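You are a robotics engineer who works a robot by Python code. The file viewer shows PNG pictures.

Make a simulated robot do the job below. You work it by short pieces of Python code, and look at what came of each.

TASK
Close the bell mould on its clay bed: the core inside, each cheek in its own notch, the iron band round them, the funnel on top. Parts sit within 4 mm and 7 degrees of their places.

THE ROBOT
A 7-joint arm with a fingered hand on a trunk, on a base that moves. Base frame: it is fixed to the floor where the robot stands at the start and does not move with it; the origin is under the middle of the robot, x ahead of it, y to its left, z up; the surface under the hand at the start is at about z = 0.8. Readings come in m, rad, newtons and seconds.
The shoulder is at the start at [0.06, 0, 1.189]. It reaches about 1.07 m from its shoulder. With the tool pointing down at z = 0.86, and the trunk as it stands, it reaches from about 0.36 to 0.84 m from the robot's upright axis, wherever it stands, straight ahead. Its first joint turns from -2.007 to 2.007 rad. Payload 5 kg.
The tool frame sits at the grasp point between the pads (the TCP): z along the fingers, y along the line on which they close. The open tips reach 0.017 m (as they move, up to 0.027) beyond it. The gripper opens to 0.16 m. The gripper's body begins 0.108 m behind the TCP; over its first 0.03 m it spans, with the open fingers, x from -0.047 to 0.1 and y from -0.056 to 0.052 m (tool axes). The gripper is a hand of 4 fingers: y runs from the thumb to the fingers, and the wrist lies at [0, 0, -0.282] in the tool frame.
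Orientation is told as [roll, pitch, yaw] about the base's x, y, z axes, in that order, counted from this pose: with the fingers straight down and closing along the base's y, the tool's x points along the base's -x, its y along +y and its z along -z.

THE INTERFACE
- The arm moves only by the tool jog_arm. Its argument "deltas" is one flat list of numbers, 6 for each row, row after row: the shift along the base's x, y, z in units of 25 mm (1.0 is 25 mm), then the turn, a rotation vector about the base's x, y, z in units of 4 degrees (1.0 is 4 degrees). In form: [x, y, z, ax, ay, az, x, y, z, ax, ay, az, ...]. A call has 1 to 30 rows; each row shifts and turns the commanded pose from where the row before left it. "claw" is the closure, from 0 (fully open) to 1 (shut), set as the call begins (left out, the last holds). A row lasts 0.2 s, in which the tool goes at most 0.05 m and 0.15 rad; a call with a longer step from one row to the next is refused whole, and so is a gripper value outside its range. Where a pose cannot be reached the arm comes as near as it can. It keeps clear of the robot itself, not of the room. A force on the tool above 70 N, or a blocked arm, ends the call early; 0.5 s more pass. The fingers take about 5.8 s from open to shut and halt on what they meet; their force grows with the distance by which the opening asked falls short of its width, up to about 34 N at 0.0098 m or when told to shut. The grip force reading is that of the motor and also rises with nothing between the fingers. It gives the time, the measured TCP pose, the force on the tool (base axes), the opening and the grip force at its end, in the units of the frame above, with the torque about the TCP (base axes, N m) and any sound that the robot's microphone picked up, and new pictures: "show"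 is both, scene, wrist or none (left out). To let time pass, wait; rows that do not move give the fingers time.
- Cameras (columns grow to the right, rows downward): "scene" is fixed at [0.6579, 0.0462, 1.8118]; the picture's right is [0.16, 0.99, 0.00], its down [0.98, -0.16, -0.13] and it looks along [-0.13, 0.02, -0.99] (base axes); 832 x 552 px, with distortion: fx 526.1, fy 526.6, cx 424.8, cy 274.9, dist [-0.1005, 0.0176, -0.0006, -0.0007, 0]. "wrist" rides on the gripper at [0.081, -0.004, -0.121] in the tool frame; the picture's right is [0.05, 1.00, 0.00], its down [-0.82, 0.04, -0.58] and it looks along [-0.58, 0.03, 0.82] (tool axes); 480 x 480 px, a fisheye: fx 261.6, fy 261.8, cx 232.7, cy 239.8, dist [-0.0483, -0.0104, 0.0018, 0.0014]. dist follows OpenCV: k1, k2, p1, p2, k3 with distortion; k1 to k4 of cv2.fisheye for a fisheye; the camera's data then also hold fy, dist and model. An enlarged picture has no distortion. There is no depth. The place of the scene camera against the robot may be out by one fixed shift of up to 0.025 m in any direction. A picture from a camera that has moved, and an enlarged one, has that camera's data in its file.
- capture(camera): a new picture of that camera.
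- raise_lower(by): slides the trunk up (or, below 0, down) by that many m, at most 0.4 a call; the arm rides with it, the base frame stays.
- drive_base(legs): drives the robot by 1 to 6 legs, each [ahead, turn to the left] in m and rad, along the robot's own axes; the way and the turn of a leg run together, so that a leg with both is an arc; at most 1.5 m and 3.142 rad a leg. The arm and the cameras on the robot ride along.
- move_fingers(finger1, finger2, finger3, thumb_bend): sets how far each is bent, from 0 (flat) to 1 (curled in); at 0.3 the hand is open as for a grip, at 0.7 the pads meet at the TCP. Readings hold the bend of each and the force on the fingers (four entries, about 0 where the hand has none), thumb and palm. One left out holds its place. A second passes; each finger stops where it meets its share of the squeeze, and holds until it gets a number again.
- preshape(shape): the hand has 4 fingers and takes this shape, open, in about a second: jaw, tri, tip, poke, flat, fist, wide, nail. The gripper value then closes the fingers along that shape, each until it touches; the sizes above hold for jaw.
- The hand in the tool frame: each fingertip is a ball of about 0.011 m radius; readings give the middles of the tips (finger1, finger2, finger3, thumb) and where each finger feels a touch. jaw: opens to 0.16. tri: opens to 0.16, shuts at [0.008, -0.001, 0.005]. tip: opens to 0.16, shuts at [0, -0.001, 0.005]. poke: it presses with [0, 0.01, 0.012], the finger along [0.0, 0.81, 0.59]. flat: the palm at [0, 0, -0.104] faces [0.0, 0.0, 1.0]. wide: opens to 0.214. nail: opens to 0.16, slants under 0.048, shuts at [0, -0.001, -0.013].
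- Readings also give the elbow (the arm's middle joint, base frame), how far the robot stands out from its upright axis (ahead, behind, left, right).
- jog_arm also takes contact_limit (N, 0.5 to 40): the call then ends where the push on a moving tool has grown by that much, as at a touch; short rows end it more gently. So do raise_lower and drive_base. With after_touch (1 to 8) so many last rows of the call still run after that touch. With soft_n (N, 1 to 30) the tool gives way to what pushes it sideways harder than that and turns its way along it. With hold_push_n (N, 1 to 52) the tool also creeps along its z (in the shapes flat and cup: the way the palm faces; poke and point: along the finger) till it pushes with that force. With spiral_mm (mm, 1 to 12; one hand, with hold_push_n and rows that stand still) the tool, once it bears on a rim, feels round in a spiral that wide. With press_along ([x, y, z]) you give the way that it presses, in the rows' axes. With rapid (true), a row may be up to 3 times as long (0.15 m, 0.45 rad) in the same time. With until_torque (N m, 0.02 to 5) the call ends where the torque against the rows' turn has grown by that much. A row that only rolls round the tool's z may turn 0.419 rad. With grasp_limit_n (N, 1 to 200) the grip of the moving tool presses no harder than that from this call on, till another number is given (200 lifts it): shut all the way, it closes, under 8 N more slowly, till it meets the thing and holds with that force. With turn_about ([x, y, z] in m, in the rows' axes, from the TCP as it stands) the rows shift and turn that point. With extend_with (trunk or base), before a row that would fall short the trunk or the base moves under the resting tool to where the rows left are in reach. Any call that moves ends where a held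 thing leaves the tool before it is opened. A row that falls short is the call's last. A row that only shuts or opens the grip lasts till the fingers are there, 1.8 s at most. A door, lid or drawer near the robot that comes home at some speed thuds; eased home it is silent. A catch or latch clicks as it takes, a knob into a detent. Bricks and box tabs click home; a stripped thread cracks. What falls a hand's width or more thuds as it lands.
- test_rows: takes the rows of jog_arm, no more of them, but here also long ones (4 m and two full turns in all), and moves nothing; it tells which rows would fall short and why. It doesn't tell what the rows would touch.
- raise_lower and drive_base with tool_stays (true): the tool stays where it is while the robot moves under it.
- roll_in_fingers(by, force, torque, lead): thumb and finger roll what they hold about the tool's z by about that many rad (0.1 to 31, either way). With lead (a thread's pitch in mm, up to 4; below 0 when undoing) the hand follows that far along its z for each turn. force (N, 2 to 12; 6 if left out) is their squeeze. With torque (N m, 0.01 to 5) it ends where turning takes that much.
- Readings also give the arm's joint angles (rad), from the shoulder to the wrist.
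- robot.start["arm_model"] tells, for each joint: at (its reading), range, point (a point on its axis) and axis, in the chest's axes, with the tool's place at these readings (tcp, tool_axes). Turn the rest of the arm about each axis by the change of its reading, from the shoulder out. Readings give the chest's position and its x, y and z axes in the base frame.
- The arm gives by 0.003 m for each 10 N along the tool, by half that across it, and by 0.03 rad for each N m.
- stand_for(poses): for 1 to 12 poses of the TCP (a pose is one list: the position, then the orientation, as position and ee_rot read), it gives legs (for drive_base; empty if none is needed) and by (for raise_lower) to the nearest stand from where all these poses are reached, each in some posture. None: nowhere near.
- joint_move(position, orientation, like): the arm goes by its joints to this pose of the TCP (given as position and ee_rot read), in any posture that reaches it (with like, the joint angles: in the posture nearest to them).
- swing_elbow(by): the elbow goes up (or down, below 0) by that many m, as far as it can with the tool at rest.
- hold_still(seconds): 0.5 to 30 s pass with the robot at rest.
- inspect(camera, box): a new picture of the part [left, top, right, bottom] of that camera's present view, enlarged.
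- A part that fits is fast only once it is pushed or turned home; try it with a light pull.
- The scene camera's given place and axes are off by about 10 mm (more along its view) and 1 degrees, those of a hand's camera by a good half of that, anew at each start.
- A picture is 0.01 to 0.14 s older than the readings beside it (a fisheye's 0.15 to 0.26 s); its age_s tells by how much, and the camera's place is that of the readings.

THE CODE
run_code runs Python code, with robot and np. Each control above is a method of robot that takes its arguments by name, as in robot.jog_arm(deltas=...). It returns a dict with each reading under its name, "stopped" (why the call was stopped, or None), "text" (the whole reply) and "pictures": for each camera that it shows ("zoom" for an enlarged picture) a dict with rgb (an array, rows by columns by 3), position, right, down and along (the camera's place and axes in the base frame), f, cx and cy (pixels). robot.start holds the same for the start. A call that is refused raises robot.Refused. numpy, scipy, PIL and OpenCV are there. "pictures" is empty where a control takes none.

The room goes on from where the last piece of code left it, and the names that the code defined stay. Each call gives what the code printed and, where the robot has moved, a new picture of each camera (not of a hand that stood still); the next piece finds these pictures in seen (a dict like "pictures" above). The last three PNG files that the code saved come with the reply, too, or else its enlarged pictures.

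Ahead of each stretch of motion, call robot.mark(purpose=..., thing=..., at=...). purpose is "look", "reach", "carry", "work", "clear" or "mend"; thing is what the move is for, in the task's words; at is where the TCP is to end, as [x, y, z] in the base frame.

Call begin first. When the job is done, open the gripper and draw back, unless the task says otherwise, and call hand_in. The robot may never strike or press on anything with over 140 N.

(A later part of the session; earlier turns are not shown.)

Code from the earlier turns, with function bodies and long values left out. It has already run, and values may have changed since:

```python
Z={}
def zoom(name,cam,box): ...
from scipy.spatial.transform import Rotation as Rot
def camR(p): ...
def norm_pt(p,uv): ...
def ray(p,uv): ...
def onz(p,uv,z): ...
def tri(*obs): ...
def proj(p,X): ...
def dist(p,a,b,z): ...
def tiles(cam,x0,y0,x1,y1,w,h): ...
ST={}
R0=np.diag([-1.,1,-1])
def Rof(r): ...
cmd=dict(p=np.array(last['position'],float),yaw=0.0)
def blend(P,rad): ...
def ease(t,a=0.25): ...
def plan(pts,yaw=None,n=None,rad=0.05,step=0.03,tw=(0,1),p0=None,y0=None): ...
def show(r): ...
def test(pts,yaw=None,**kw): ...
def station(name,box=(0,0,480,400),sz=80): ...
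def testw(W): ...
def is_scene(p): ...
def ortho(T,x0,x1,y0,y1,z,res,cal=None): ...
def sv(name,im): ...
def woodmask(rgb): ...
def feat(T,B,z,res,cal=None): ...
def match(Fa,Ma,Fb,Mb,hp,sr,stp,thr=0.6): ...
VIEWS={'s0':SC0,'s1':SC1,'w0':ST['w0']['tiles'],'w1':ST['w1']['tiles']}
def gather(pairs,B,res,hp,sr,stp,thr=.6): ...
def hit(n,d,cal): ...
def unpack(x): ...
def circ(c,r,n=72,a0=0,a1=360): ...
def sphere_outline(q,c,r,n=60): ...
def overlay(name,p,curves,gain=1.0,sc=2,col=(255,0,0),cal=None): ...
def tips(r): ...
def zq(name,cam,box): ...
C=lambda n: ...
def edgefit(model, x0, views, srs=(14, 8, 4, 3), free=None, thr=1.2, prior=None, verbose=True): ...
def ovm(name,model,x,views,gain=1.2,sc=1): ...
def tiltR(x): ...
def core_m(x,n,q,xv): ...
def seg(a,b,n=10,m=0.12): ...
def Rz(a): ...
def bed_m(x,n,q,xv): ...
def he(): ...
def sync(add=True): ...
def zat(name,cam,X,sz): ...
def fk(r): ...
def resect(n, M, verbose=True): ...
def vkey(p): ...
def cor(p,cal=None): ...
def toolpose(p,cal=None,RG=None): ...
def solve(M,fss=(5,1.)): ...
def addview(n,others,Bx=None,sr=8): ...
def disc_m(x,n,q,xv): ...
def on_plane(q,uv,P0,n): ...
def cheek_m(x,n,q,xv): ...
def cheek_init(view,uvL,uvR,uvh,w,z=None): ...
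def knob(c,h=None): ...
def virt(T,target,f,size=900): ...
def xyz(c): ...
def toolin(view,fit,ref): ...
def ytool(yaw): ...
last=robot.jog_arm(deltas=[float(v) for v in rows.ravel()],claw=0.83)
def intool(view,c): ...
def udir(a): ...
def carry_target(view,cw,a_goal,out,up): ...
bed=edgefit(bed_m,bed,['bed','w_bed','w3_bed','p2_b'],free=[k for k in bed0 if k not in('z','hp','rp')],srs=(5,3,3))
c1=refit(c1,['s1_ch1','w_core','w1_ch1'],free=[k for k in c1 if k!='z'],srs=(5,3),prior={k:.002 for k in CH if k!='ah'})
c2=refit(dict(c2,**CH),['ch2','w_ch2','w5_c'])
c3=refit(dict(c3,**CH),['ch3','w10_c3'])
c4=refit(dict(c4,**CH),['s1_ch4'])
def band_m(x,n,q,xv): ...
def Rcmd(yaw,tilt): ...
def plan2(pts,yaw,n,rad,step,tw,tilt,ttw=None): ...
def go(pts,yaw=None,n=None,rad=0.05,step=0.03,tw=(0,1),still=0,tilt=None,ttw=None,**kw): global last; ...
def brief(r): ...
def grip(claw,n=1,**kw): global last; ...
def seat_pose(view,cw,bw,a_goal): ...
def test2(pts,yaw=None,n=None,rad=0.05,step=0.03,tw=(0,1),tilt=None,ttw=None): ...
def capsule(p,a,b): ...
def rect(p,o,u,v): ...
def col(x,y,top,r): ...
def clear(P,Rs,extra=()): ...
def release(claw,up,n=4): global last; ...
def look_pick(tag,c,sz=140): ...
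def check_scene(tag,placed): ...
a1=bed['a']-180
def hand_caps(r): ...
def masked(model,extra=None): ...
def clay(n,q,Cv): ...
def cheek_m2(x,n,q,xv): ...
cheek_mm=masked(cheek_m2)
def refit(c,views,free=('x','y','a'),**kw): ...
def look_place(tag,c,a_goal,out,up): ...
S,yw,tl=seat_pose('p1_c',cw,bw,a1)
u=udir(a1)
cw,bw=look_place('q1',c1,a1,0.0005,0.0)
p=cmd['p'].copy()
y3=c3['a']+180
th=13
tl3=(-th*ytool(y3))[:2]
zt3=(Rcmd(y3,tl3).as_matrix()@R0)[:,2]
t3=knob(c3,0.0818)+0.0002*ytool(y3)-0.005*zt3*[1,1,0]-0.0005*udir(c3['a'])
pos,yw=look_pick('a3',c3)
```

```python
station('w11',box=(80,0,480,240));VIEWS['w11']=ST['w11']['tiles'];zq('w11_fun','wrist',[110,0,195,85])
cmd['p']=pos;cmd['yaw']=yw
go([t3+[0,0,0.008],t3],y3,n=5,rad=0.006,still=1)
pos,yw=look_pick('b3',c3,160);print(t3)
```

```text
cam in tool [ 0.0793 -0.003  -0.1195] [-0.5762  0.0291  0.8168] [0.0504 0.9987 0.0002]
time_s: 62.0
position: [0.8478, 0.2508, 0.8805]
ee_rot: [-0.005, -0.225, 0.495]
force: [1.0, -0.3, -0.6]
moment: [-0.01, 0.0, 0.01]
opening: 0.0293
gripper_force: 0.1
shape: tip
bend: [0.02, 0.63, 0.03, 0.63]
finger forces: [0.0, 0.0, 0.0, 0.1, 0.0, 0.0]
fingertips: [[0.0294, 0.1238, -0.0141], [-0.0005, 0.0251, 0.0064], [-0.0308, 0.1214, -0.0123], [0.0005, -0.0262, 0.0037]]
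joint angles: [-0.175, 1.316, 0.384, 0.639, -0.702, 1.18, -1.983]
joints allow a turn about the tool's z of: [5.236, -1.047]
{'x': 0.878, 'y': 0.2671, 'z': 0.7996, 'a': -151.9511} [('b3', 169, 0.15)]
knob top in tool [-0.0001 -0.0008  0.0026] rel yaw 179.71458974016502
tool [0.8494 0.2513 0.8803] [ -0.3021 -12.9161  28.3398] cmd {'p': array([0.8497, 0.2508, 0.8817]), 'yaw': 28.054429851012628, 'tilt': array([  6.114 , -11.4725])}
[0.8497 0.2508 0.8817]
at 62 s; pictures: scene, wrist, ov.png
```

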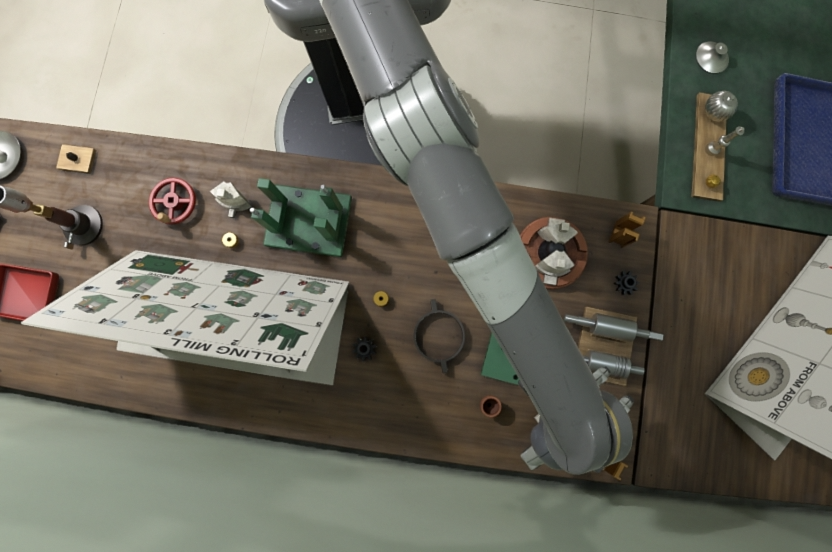

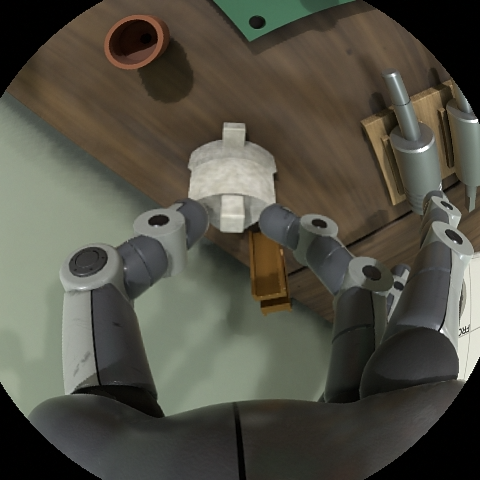

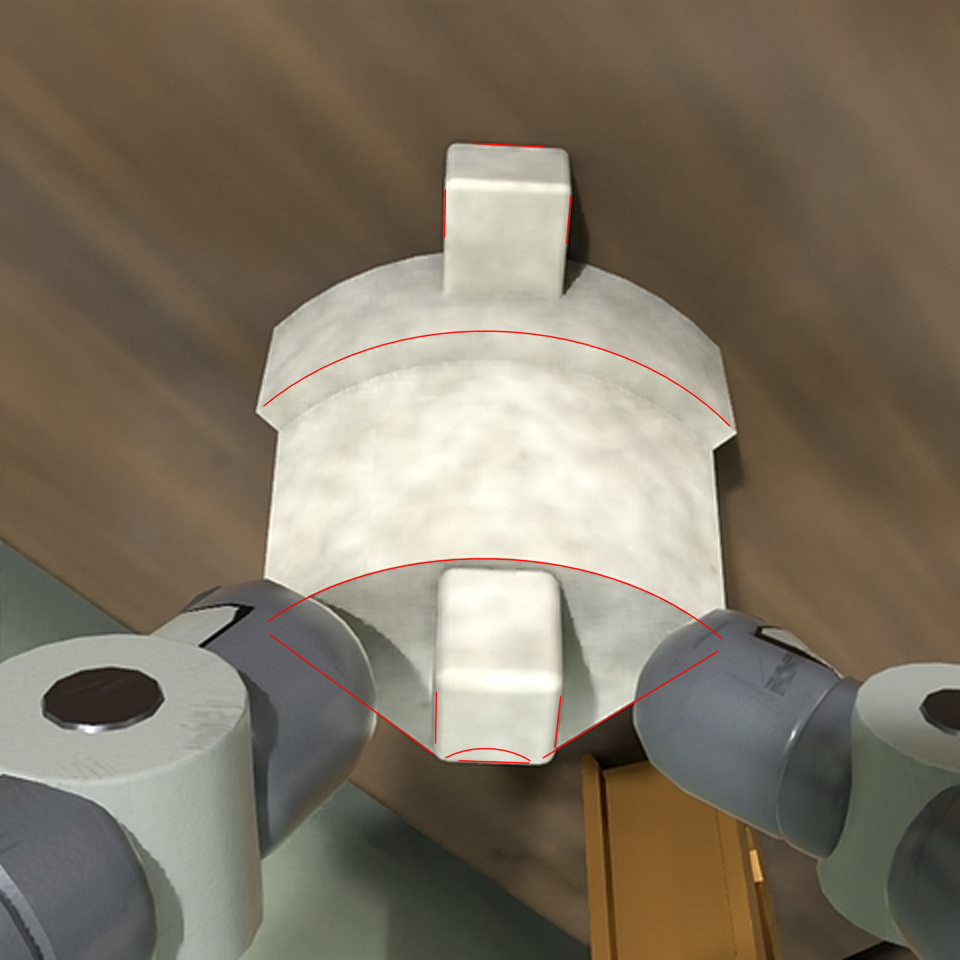

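```python
cmd['p']=pos;cmd['yaw']=yw;cmd['tilt']=np.zeros(2)   # the lean now rides along with pure yaw rows
go([pos+[0,0,0.0012]],n=1,still=7,claw=1.0,grasp_limit_n=14)
zat('g3','wrist',knob(c3,0.045),160);cw=refit(dict(c3,ax=0,ay=0),['g3'],('x','y','z','a','ax','ay'));intool('g3',cw)
ovm('ov',cheek_mm,cw,['g3'],1.0,2)
a3=bed['a']-270
t,yw=carry_target('g3',cw,a3,0.010,0.017);print(t,yw,cmd)
p=cmd['p'].copy();u=udir(a3)
pts3=[(p[0]-0.004,p[1],0.975),t+0.03*u+[0,0,0.975-t[2]],t]
rows,P,Y,_,Rs=plan2(pts3,yw,26,[0.06,0.035],0.03,(0.1,0.86),None)
print(np.abs(rows[:,5]).max()*4)
L=Rot.from_euler('y',-13,degrees=True)
clear(P,[r*L for r in Rs]);print(np.c_[P,Y])
```

```text
time_s: 64.1
position: [0.8479, 0.2492, 0.8817]
ee_rot: [-0.004, -0.225, 0.495]
force: [-0.2, 0.2, 0.8]
mean force: [0.02, 0.13, -0.04]
moment: [0.01, 0.0, 0.01]
opening: 0.012
gripper_force: 14.0
shape: tip
bend: [0.19, 0.68, 0.16, 0.67]
finger forces: [0.0, 11.9, 0.0, 0.1, 11.8, 0.1]
fingertips: [[0.0294, 0.1046, 0.0005], [0.0001, 0.0145, 0.0053], [-0.0302, 0.1079, -0.0015], [0.0003, -0.0157, 0.0031]]
touch: [-, [0.0001, 0.0069, 0.0058], -, [0.0002, -0.0063, 0.0031]]
joint angles: [-0.175, 1.312, 0.384, 0.642, -0.702, 1.182, -1.984]
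joints allow a turn about the tool's z of: [5.236, -1.047]
{'x': 0.8773, 'y': 0.2653, 'z': 0.801, 'a': -152.2595, 'ax': -0.5715, 'ay': -0.2685} [('g3', 130, 0.11)]
knob top in tool [0.     0.0007 0.0029] rel yaw 179.30642893515937
[0.5445 0.3577 0.9137] -106.75466107190337 {'p': array([0.8494, 0.2513, 0.8815]), 'yaw': 28.339840110847575, 'tilt': array([0., 0.])}
8.545957817734779
[('rollers', (0.025, 0, (0.03, 0.125, -0.015))), ('orangeB', (0.04, 0, (-0.03, 0.095, 0.006))), ('wall', (0.046, 0, (0, -0.061, -0.056))), ('orangeA', (0.051, 25, (0, -0.03, 0.004))), ('sign', (0.29, 0, (0, 0, -0.29)))]
[[   0.8494    0.2513    0.8815   28.3398]
 [   0.8493    0.2513    0.8833   28.3398]
 [   0.8491    0.2513    0.8886   28.3398]
 [   0.8487    0.2513    0.8974   28.1668]
 [   0.8482    0.2513    0.9098   26.2207]
 [   0.847     0.2515    0.9256   22.112 ]
 [   0.8423    0.2533    0.9443   15.8409]
 [   0.8301    0.2586    0.9623    7.6244]
 [   0.8115    0.267     0.9724   -0.9215]
 [   0.7908    0.2765    0.975    -9.4675]
 [   0.77      0.2862    0.975   -18.0134]
 [   0.7491    0.2958    0.975   -26.5594]
 [   0.7283    0.3055    0.975   -35.1054]
 [   0.7075    0.3151    0.975   -43.6513]
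 [   0.6866    0.3247    0.975   -52.1973]
 [   0.6658    0.3344    0.975   -60.7432]
 [   0.6449    0.344     0.975   -69.2892]
 [   0.6241    0.3537    0.975   -77.8351]
 [   0.6032    0.3633    0.975   -86.3811]
 [   0.5824    0.3729    0.9749  -94.5481]
 [   0.5621    0.3789    0.9686 -100.7327]
 [   0.5512    0.3758    0.9533 -104.7548]
 [   0.5482    0.3696    0.9391 -106.6145]
 [   0.5466    0.3644    0.928  -106.7547]
 [   0.5454    0.3607    0.92   -106.7547]
 [   0.5447    0.3585    0.9153 -106.7547]
 [   0.5445    0.3577    0.9137 -106.7547]]
at 64 s; pictures: scene, wrist, ov.png
```

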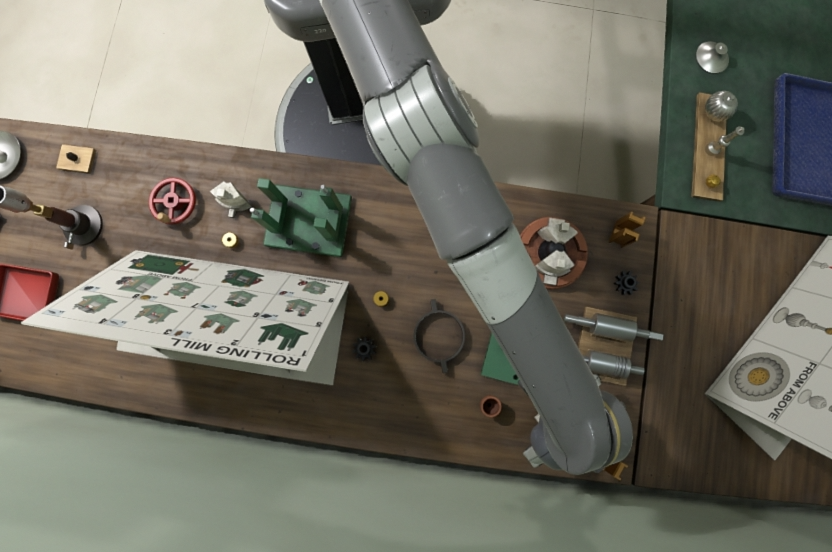

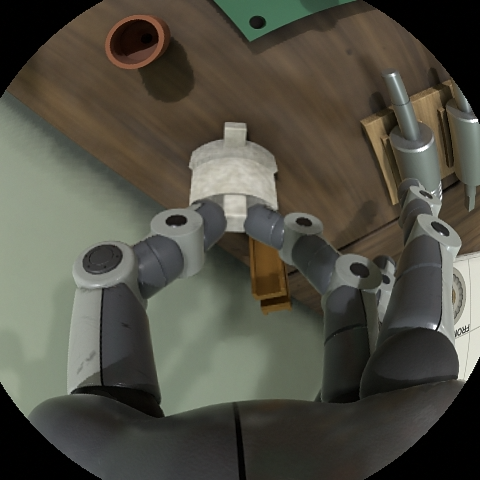

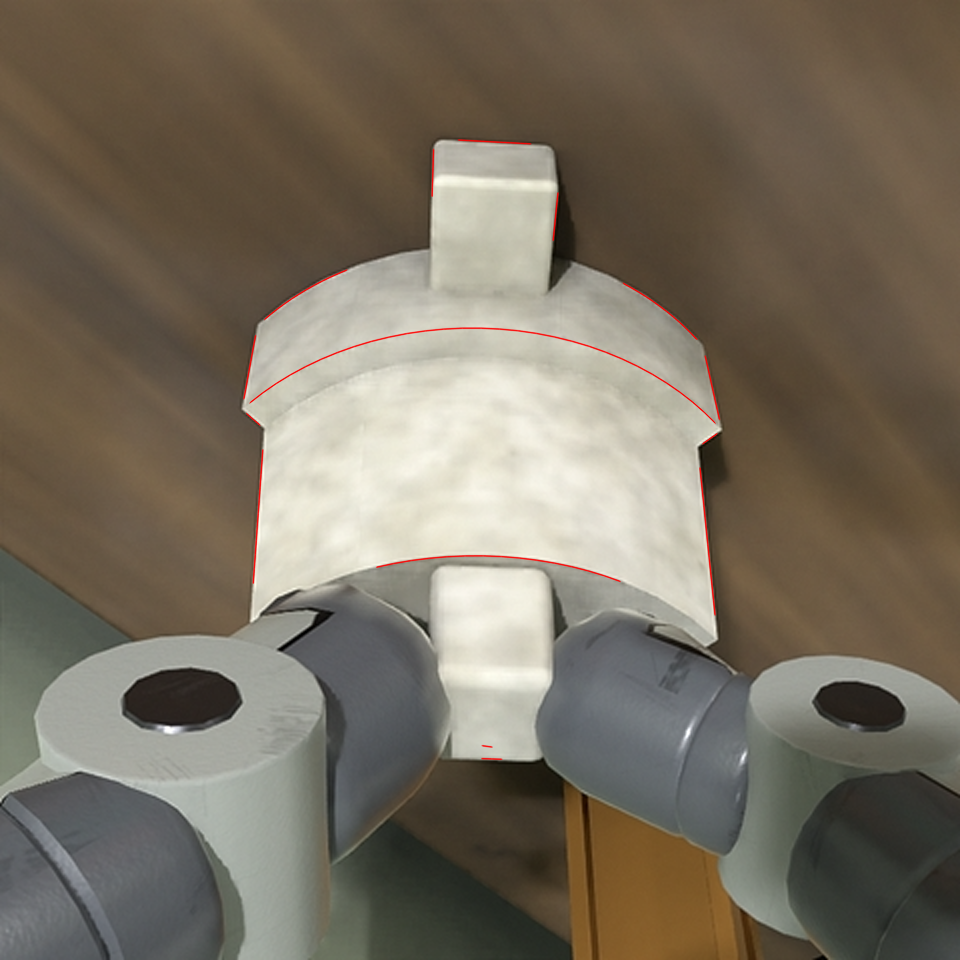

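```python
rows,P,Y,_,Rs=plan2(pts3,yw,27,[0.06,0.035],0.03,(0.1,0.86),None)
tr=robot.test_rows(deltas=[float(x) for x in rows.ravel()])['text'];print(tr);assert tr.startswith('every')
robot.mark(purpose='carry',thing='cheek',at=[float(v) for v in carry_target('g3',cw,a3,0.0005,0)[0]])
go(pts3,yw,n=27,rad=[0.06,0.035],tw=(0.1,0.86),still=1)
cw,bw=look_place('p3',c3,a3,0.010,0.017)
```

```text
every row is in reach
fingertips at the last pose, as now bent (base frame): [[0.651, 0.354, 0.907], [0.557, 0.351, 0.909], [0.638, 0.298, 0.923], [0.527, 0.36, 0.911]]
time_s: 70.2
position: [0.5434, 0.3562, 0.9134]
ee_rot: [0.003, -0.225, -1.857]
force: [0.6, 0.8, -0.9]
moment: [0.01, -0.01, 0.05]
opening: 0.012
gripper_force: 14.0
shape: tip
bend: [0.27, 0.68, 0.24, 0.67]
finger forces: [0.0, 11.8, 0.0, 0.0, 11.7, 0.1]
fingertips: [[0.0302, 0.0946, 0.0047], [0.0001, 0.0145, 0.0053], [-0.0302, 0.0974, 0.0034], [0.0003, -0.0157, 0.0031]]
touch: [-, [-0.0002, 0.0087, 0.0049], -, [-0.0002, -0.0059, 0.0043]]
joint angles: [-0.766, 0.878, -0.11, 1.381, -0.4, 1.264, 0.651]
joints allow a turn about the tool's z of: [3.665, -4.014]
{'x': 0.5315, 'y': 0.3273, 'z': 0.8331, 'a': -287.2546, 'ax': 0.7551, 'ay': 1.4548} [('p3_c', 142, 0.23)]
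{'x': 0.5325, 'y': 0.3169, 'z': 0.7996, 'a': -17.4223} [('p3_b', 73, 0.2)]
cheek rel seat (radial,tang,up) mm [ 9.6341  4.0744 17.5491] yaw 0.16773568250493298 tilt 0.7550989279204618 1.4548057087756157
knob top in tool [-0.0001  0.0008  0.0033] rel yaw 179.25484801374944
at 70 s; pictures: scene, wrist, ov.png
```

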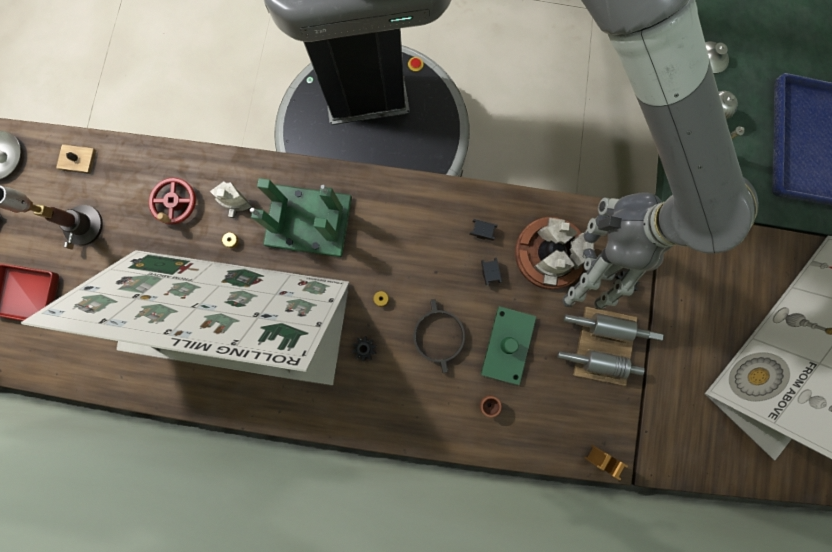

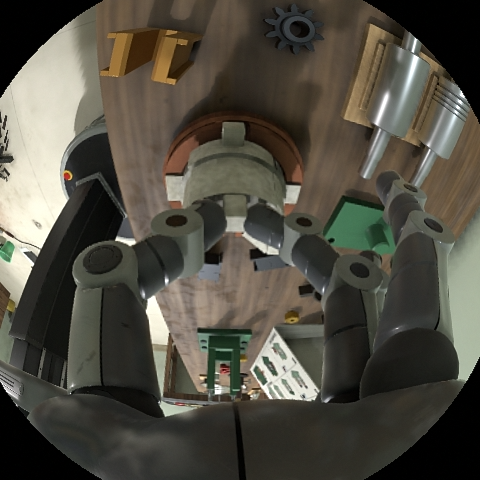

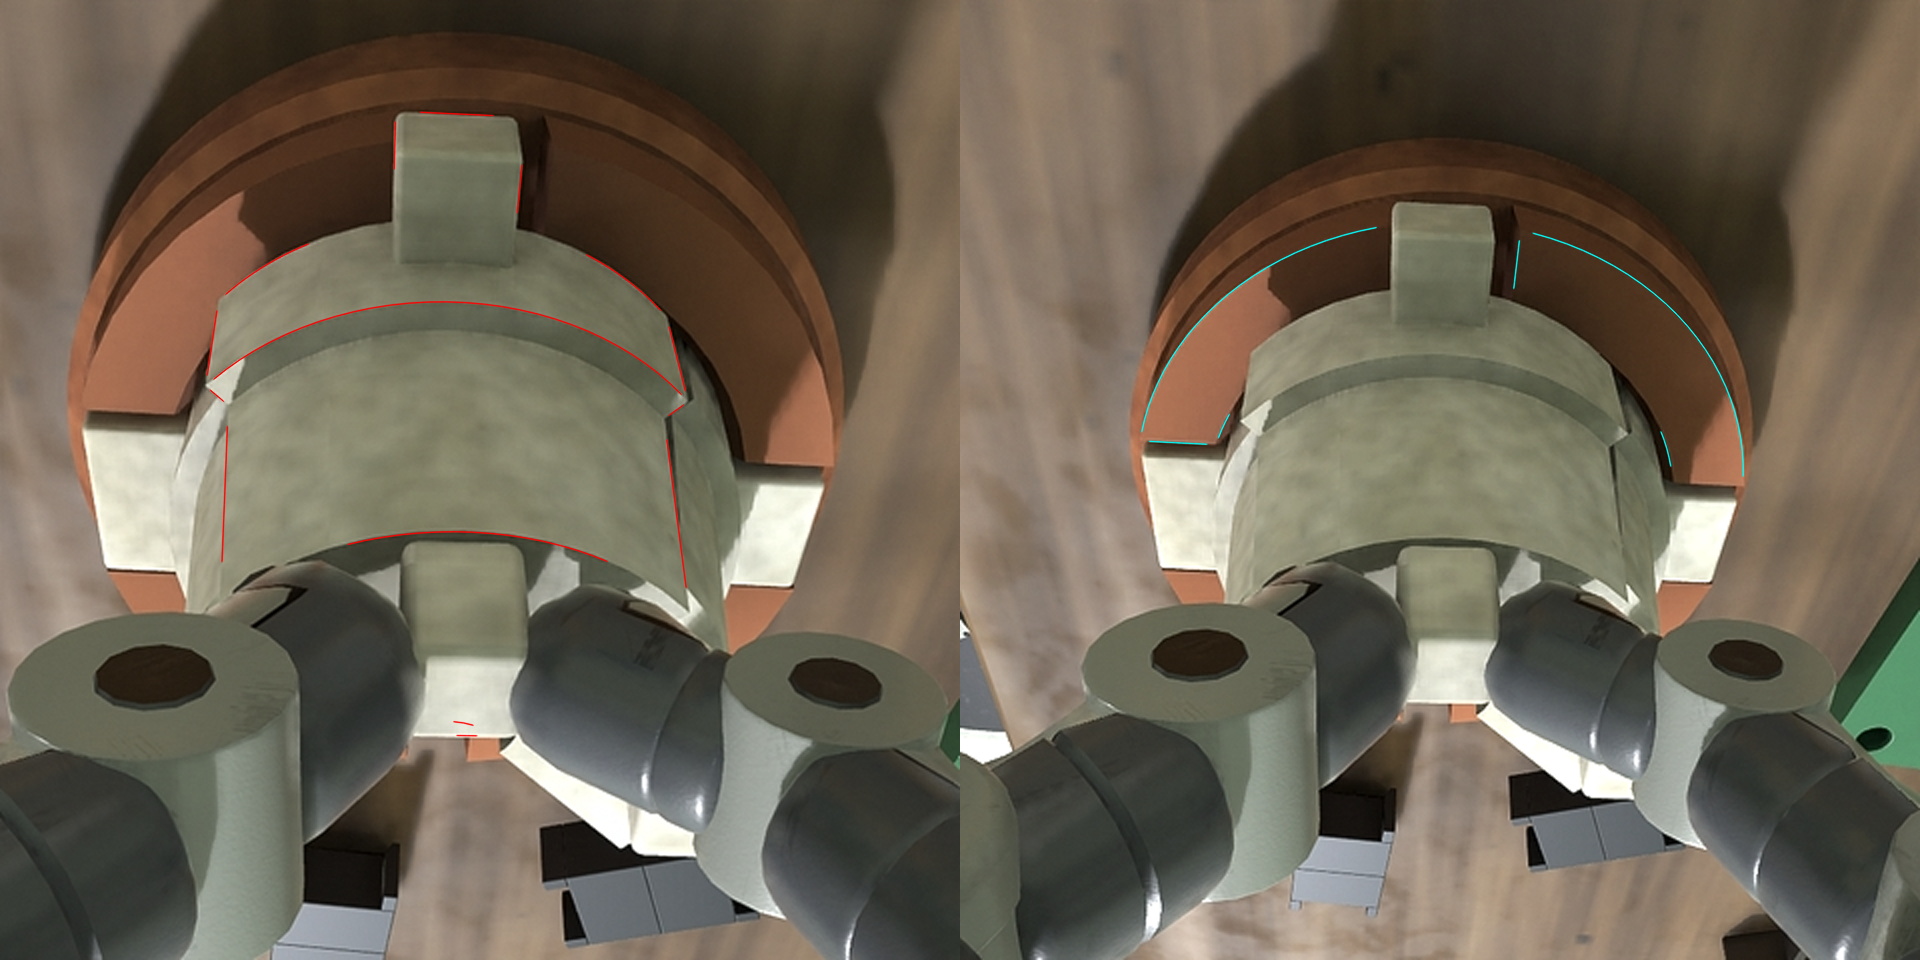

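```python
S,yw,tl=seat_pose('p3_c',cw,bw,a3);u=udir(a3);print(cmd,S,yw,tl)
go([S+0.005*u+[0,0,0.014],S+0.0012*u+[0,0,0.0105],S+0.0006*u+[0,0,-0.0007]],yw,n=9,rad=0.003,tw=(0,0.4),tilt=tl,contact_limit=8,still=2)
cw,bw=look_place('q3',c3,a3,0.0005,0.0)
check_scene('s8',[(c2,0),(c1,2)])
```

```text
{'p': array([0.5423, 0.3579, 0.9147]), 'yaw': -106.75466107190337, 'tilt': array([0., 0.])} [0.5414 0.3485 0.897 ] -106.92239675440831 [-0.7551 -1.4548]
time_s: 72.5
position: [0.5422, 0.3461, 0.8961]
ee_rot: [0.027, -0.229, -1.873]
force: [-0.4, -0.5, 2.5]
mean force: [-0.51, -0.39, 1.89]
moment: [0.02, -0.01, 0.01]
opening: 0.0122
gripper_force: 13.8
shape: tip
bend: [0.27, 0.68, 0.24, 0.67]
finger forces: [0.1, 12.5, 0.0, 0.0, 12.7, 0.1]
fingertips: [[0.0302, 0.0946, 0.0047], [0.0001, 0.0145, 0.0053], [-0.0302, 0.0974, 0.0034], [0.0003, -0.0157, 0.0031]]
touch: [-, [0.0001, 0.0074, 0.0054], -, [0.0004, -0.0059, 0.0026]]
joint angles: [-0.773, 0.885, -0.12, 1.421, -0.391, 1.194, 0.696]
joints allow a turn about the tool's z of: [3.491, -4.014]
{'x': 0.5307, 'y': 0.3178, 'z': 0.8203, 'a': -287.3599, 'ax': -2.1498, 'ay': -0.4673} [('q3_c', 141, 0.68)]
{'x': 0.5301, 'y': 0.3171, 'z': 0.8001, 'a': -17.4321} [('q3_b', 93, 0.09)]
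cheek rel seat (radial,tang,up) mm [ 0.8701 -0.4212  4.221 ] yaw 0.07223841417007648 tilt -2.149765294492426 -0.4672713409135207
knob top in tool [ 0.002  -0.0005 -0.0005] rel yaw 179.98468565322224
{'x': 0.5323, 'y': 0.3168, 'a': -17.412} [('s8', 233, 0.21)]
notch 0 radial,tang mm [ 0.8801 -0.3177] yaw -0.39019960365324025
notch 2 radial,tang mm [0.9144 0.1403] yaw -0.04197730449129722
at 73 s; pictures: scene, wrist, ov.png, sc.png
```

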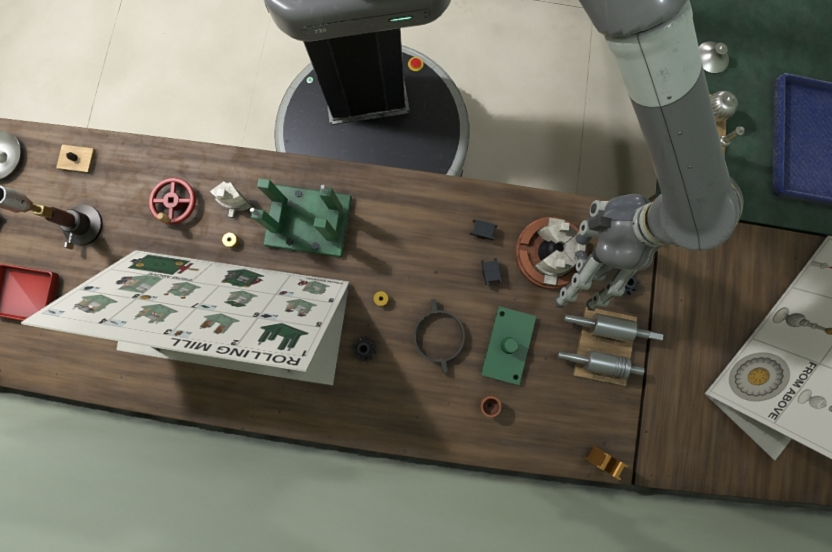

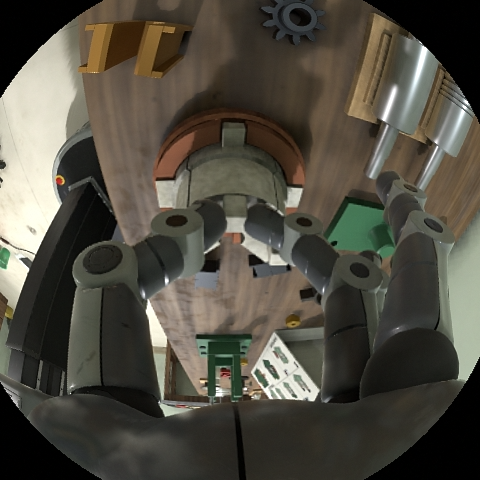

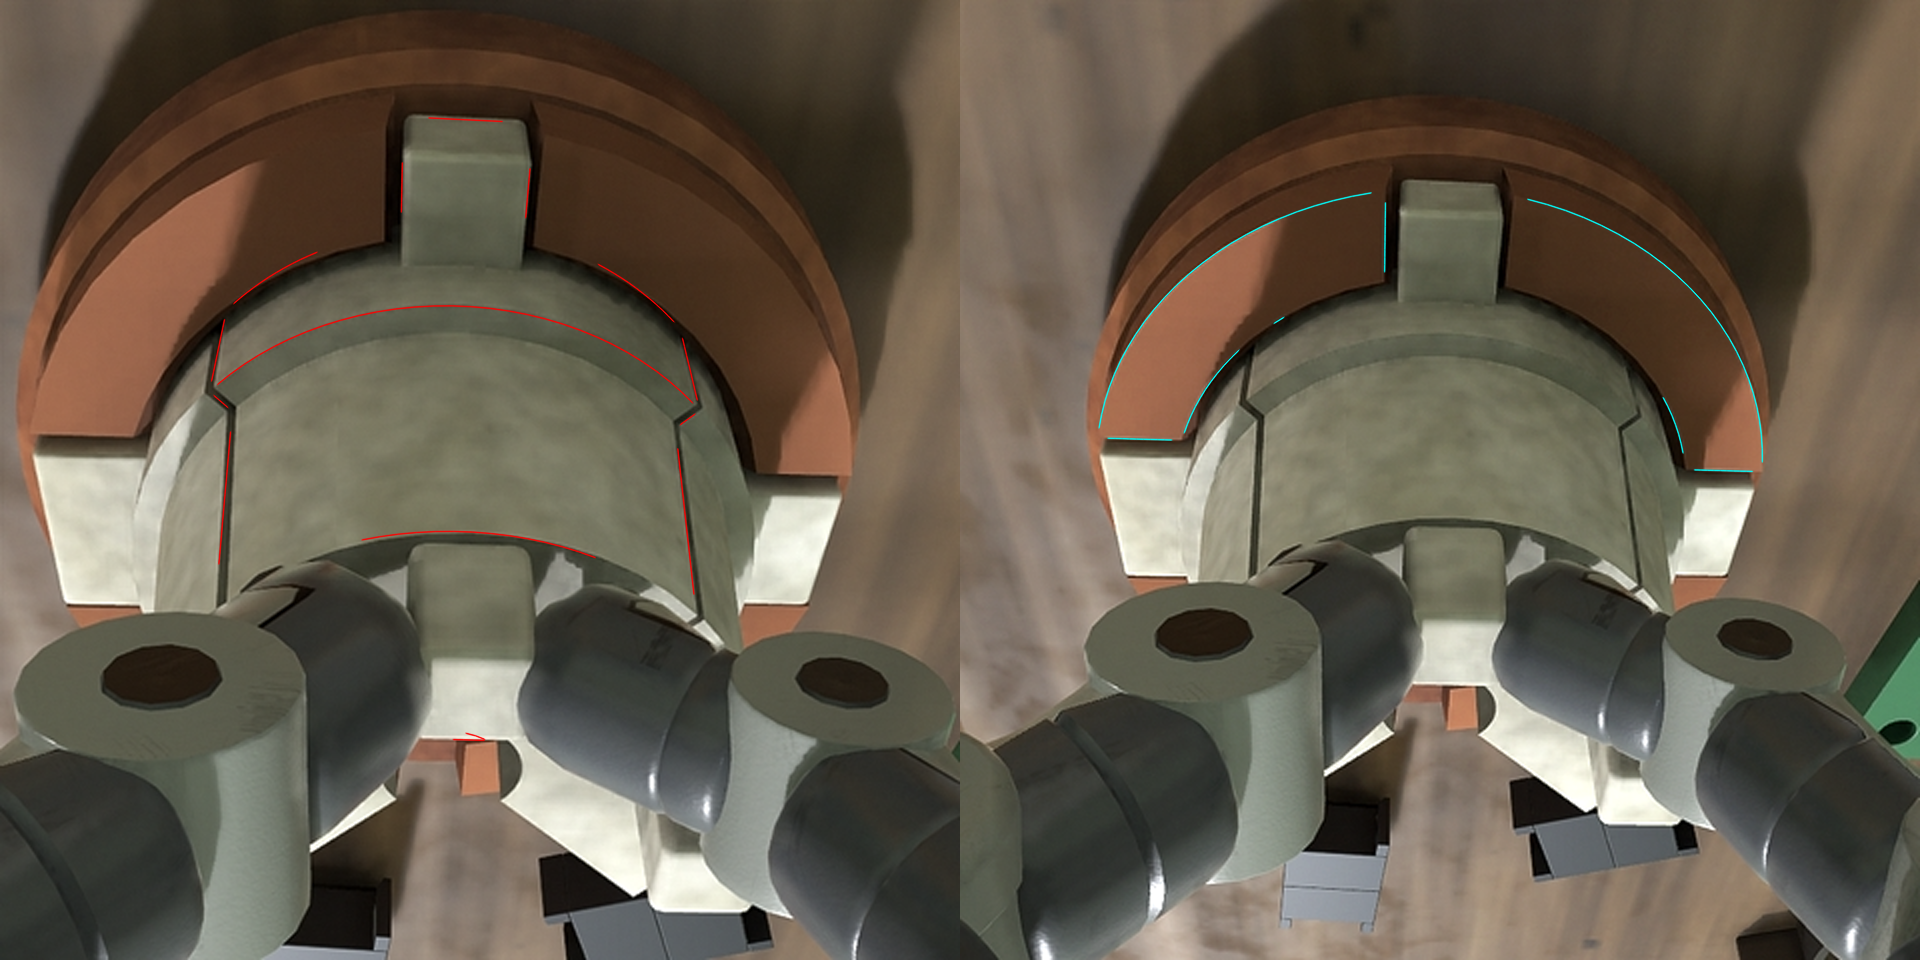

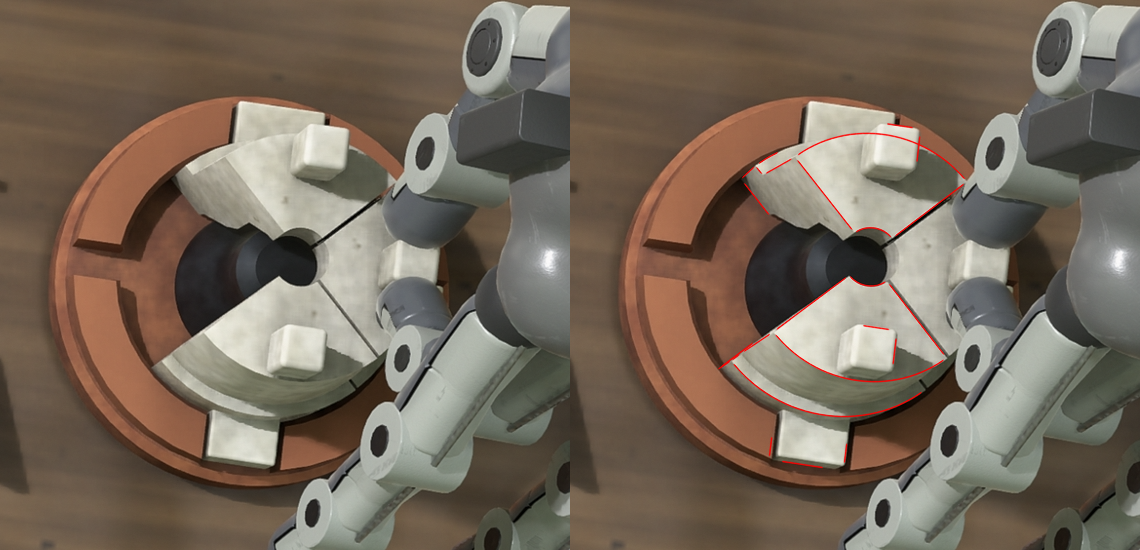

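```python
def sync_rot(view):
    Rm=Rot.from_matrix([toolpose(Z[view])[1]@R0,Rof(last)@R0,Rot.from_euler('xyz',fk(last)[1],degrees=True).as_matrix()]).mean()
    z=Rm.apply([0,0,1]);ax=np.cross([0,0,1],z);tv=ax/np.linalg.norm(ax)*np.arccos(z[2])
    yaw=(Rot.from_rotvec(-tv)*Rm).as_euler('xyz',degrees=True)[2]
    cmd['tilt']=np.degrees(tv[:2]);cmd['yaw']=float(yaw+360*round((cmd['yaw']-yaw)/360));print(cmd)
cmd['p']=toolpose(Z['q3_c'])[0]+xyz(bed)-xyz(bw)+[0,0,-0.0006];sync_rot('q3_c');p=cmd['p'].copy()
y4=c4['a']-90;t4=knob(c4,0.0812)+0.0002*ytool(y4)
pts4=[(p[0],p[1],0.96),(0.43,0.0,1.035),(t4[0],t4[1]-0.004,1.035),t4+[0,0,0.03]]
test2(pts4,y4,n=26,rad=[0.035,0.12,0.06],tw=(0.12,0.5),tilt=(0,0))
clear([t4],[Rcmd(y4,(0,0))])
zq('s8_left','scene',[120,60,360,290]);sv('a',Z['s8_left']['rgb'])
```

```text
{'p': array([0.5418, 0.3489, 0.8963]), 'yaw': -107.11461447139263, 'tilt': array([-12.9545,   2.4526])}
26 rows, max step 0.04163293706362572 1.669786948166348
every row is in reach
fingertips at the last pose, as now bent (base frame): [[0.44, -0.268, 0.906], [0.355, -0.272, 0.906], [0.425, -0.326, 0.907], [0.325, -0.263, 0.907]]
[('rollers', (0.022, 0, (0.03, 0.095, 0.006))), ('sign', (0.038, 26, (0.03, 0.125, -0.015))), ('stud3', (0.045, 18, (0, 0.027, 0.006))), ('stud2', (0.046, 15, (0, -0.03, 0.004))), ('orangeA', (0.052, 0, (0, -0.03, 0.004)))]
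[('sign', (0.023, 0, (0.03, 0.125, -0.015))), ('stud3', (0.034, 0, (0.085, 0, -0.124))), ('post3', (0.041, 0, (0.03, 0.06, -0.085))), ('post4', (0.049, 0, (0.085, 0, -0.124))), ('wheel', (0.069, 0, (-0.03, 0.095, 0.006)))]
at 73 s; pictures: scene, wrist, a.png
```

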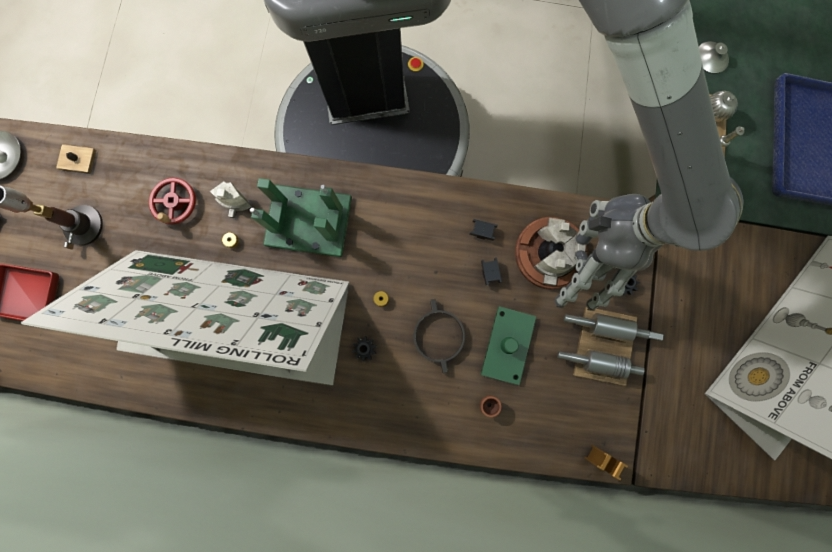

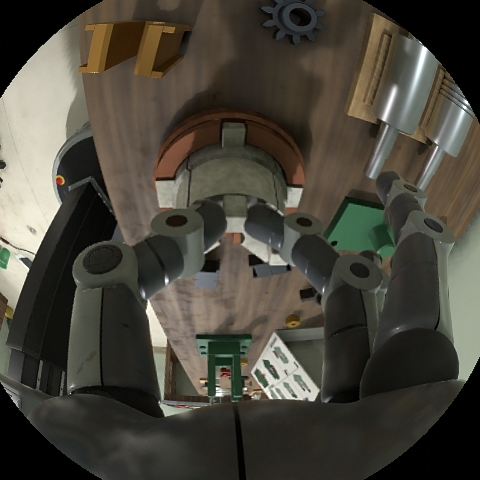

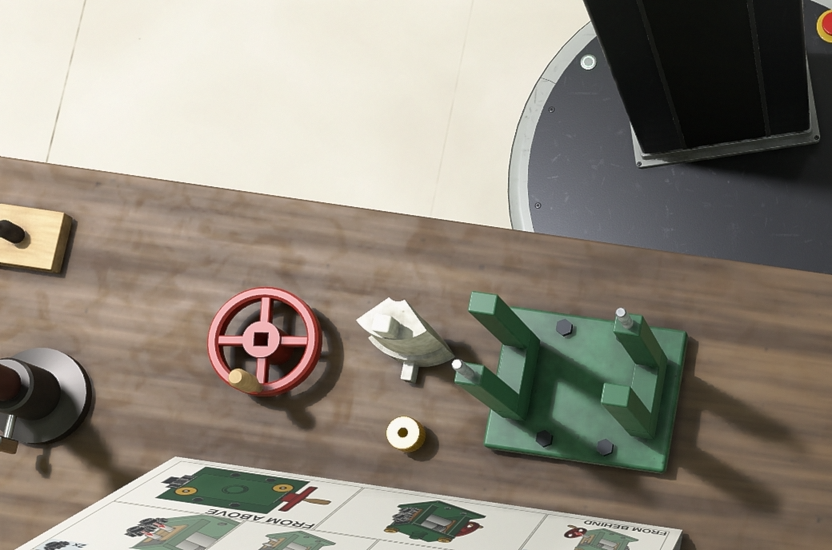

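```python
robot.mark(purpose='clear',thing='cheek',at=[float(p[0]),float(p[1]),0.93])
release(0.82,0.003)
robot.mark(purpose='reach',thing='cheek',at=[float(v) for v in t4])
go(pts4,y4,n=26,rad=[0.035,0.12,0.06],tw=(0.12,0.5),tilt=(0,0),still=1)
check_scene('s9',[(c2,0),(c3,1),(c1,2)])
pos,yw=look_pick('a4',c4)
```

```text
time_s: 73.8
position: [0.5432, 0.3483, 0.899]
ee_rot: [0.027, -0.229, -1.871]
force: [-0.5, 0.0, -0.2]
mean force: [-0.08, -0.03, -0.1]
moment: [0.03, 0.0, 0.01]
opening: 0.0289
gripper_force: 0.1
shape: tip
bend: [0.07, 0.63, 0.07, 0.63]
finger forces: [0.0, 0.0, 0.1, 0.0, 0.1, 0.0]
fingertips: [[0.0301, 0.1192, -0.0102], [0.0002, 0.0239, 0.0053], [-0.0293, 0.1198, -0.0094], [-0.0001, -0.0262, 0.0043]]
joint angles: [-0.773, 0.883, -0.12, 1.421, -0.393, 1.199, 0.695]
joints allow a turn about the tool's z of: [3.491, -4.014]
time_s: 79.4
position: [0.3407, -0.2676, 0.9107]
ee_rot: [0.002, 0.0, -1.877]
force: [-0.2, -0.3, -0.2]
moment: [-0.01, -0.03, -0.01]
opening: 0.0299
gripper_force: 0.0
shape: tip
bend: [0.01, 0.63, 0.01, 0.62]
finger forces: [0.0, 0.1, 0.0, 0.1, 0.0, 0.1]
fingertips: [[0.0302, 0.125, -0.0149], [0.0002, 0.0239, 0.0053], [-0.0303, 0.1248, -0.0152], [-0.0005, -0.0262, 0.005]]
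joint angles: [0.394, 0.424, -0.4, 2.313, 0.234, 0.536, -0.927]
joints allow a turn about the tool's z of: [5.585, -3.142]
{'x': 0.5323, 'y': 0.3168, 'a': -17.3954} [('s9', 240, 0.17)]
notch 0 radial,tang mm [ 0.9087 -0.251 ] yaw -0.45309628618596776
notch 1 radial,tang mm [0.7568 0.3895] yaw -0.18005321858406376
notch 2 radial,tang mm [0.8921 0.1672] yaw -0.07399566892908638
{'x': 0.3114, 'y': -0.2568, 'z': 0.8004, 'a': -17.9039} [('a4', 158, 0.16)]
knob top in tool [0.0014 0.0005 0.0326] rel yaw 89.76730198711869
tool [ 0.3392 -0.2674  0.9104] [   0.0654   -0.004  -107.4759] cmd {'p': array([ 0.3403, -0.2662,  0.9111]), 'yaw': -107.70859023230817, 'tilt': array([0., 0.])}
at 79 s; pictures: scene, wrist, sc.png, ov.png
```

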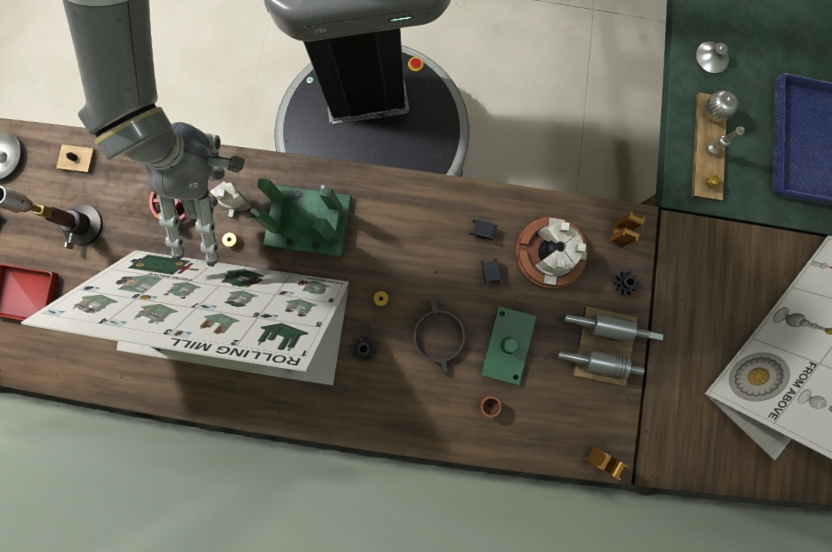

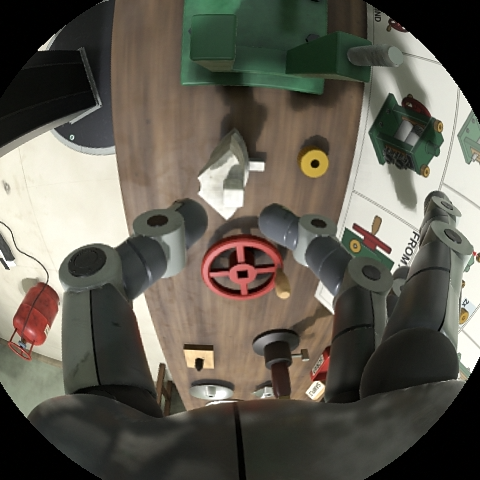

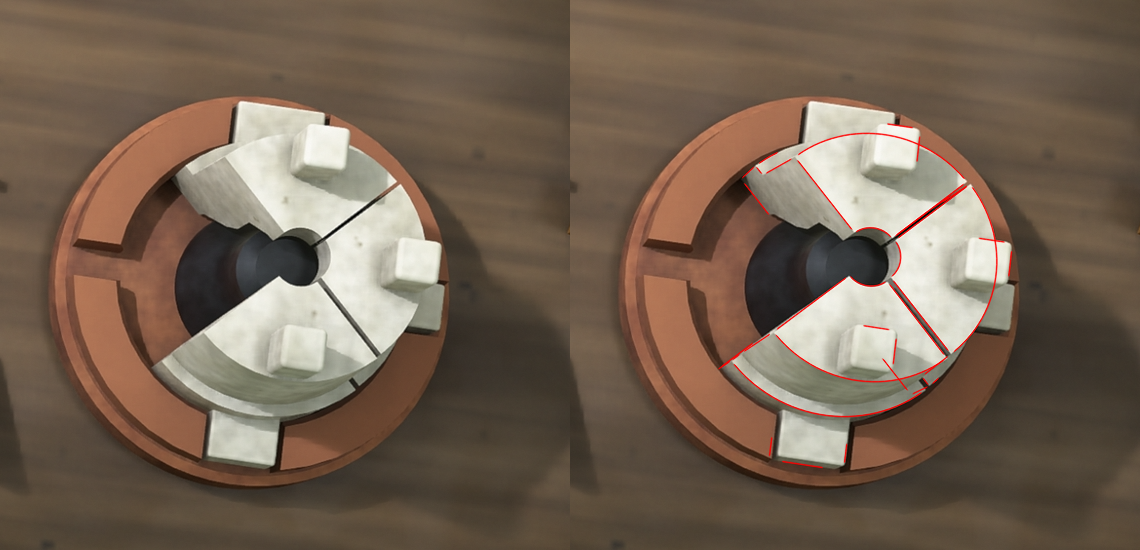

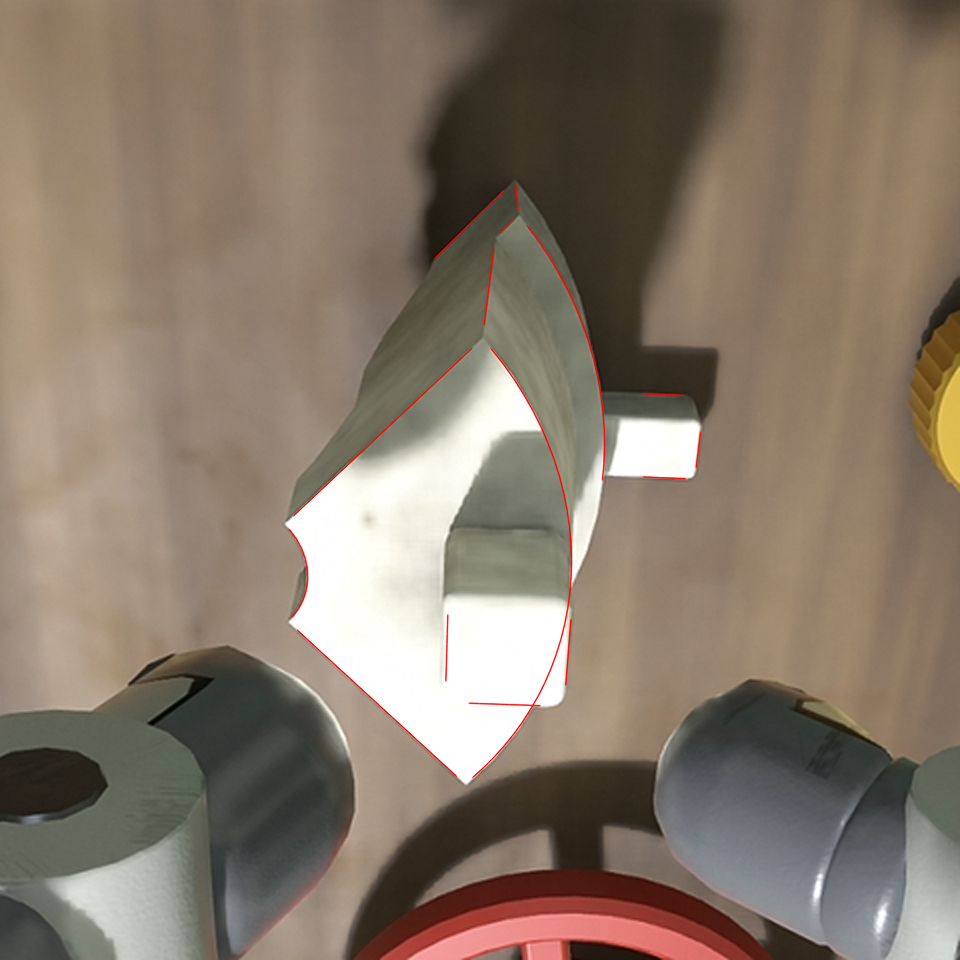

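```python
cmd['p']=pos;cmd['yaw']=yw
go([t4+[0,0,0.01],t4],y4,n=5,rad=0.008,still=1)
pos,yw=look_pick('b4',c4,160)
```

```text
time_s: 80.8
position: [0.3421, -0.2685, 0.8818]
ee_rot: [0.002, 0.0, -1.877]
force: [0.2, 0.2, -0.1]
moment: [0.03, 0.0, 0.0]
opening: 0.0299
gripper_force: 0.1
shape: tip
bend: [0.01, 0.63, 0.01, 0.62]
finger forces: [0.0, 0.0, 0.0, 0.0, 0.1, 0.1]
fingertips: [[0.0302, 0.125, -0.0149], [0.0002, 0.0239, 0.0053], [-0.0303, 0.1248, -0.0152], [-0.0005, -0.0262, 0.005]]
joint angles: [0.419, 0.497, -0.372, 2.309, 0.346, 0.464, -0.99]
joints allow a turn about the tool's z of: [5.061, -3.316]
{'x': 0.3099, 'y': -0.2556, 'z': 0.7991, 'a': -17.9728} [('b4', 138, 0.27)]
knob top in tool [-0.     -0.      0.0043] rel yaw 89.71348113891918
tool [ 0.3401 -0.2662  0.8822] [   0.0575    0.0376 -107.4221] cmd {'p': array([ 0.3403, -0.2662,  0.8811]), 'yaw': -107.70859023230817, 'tilt': array([0., 0.])}
at 81 s; pictures: scene, wrist, ov.png
```

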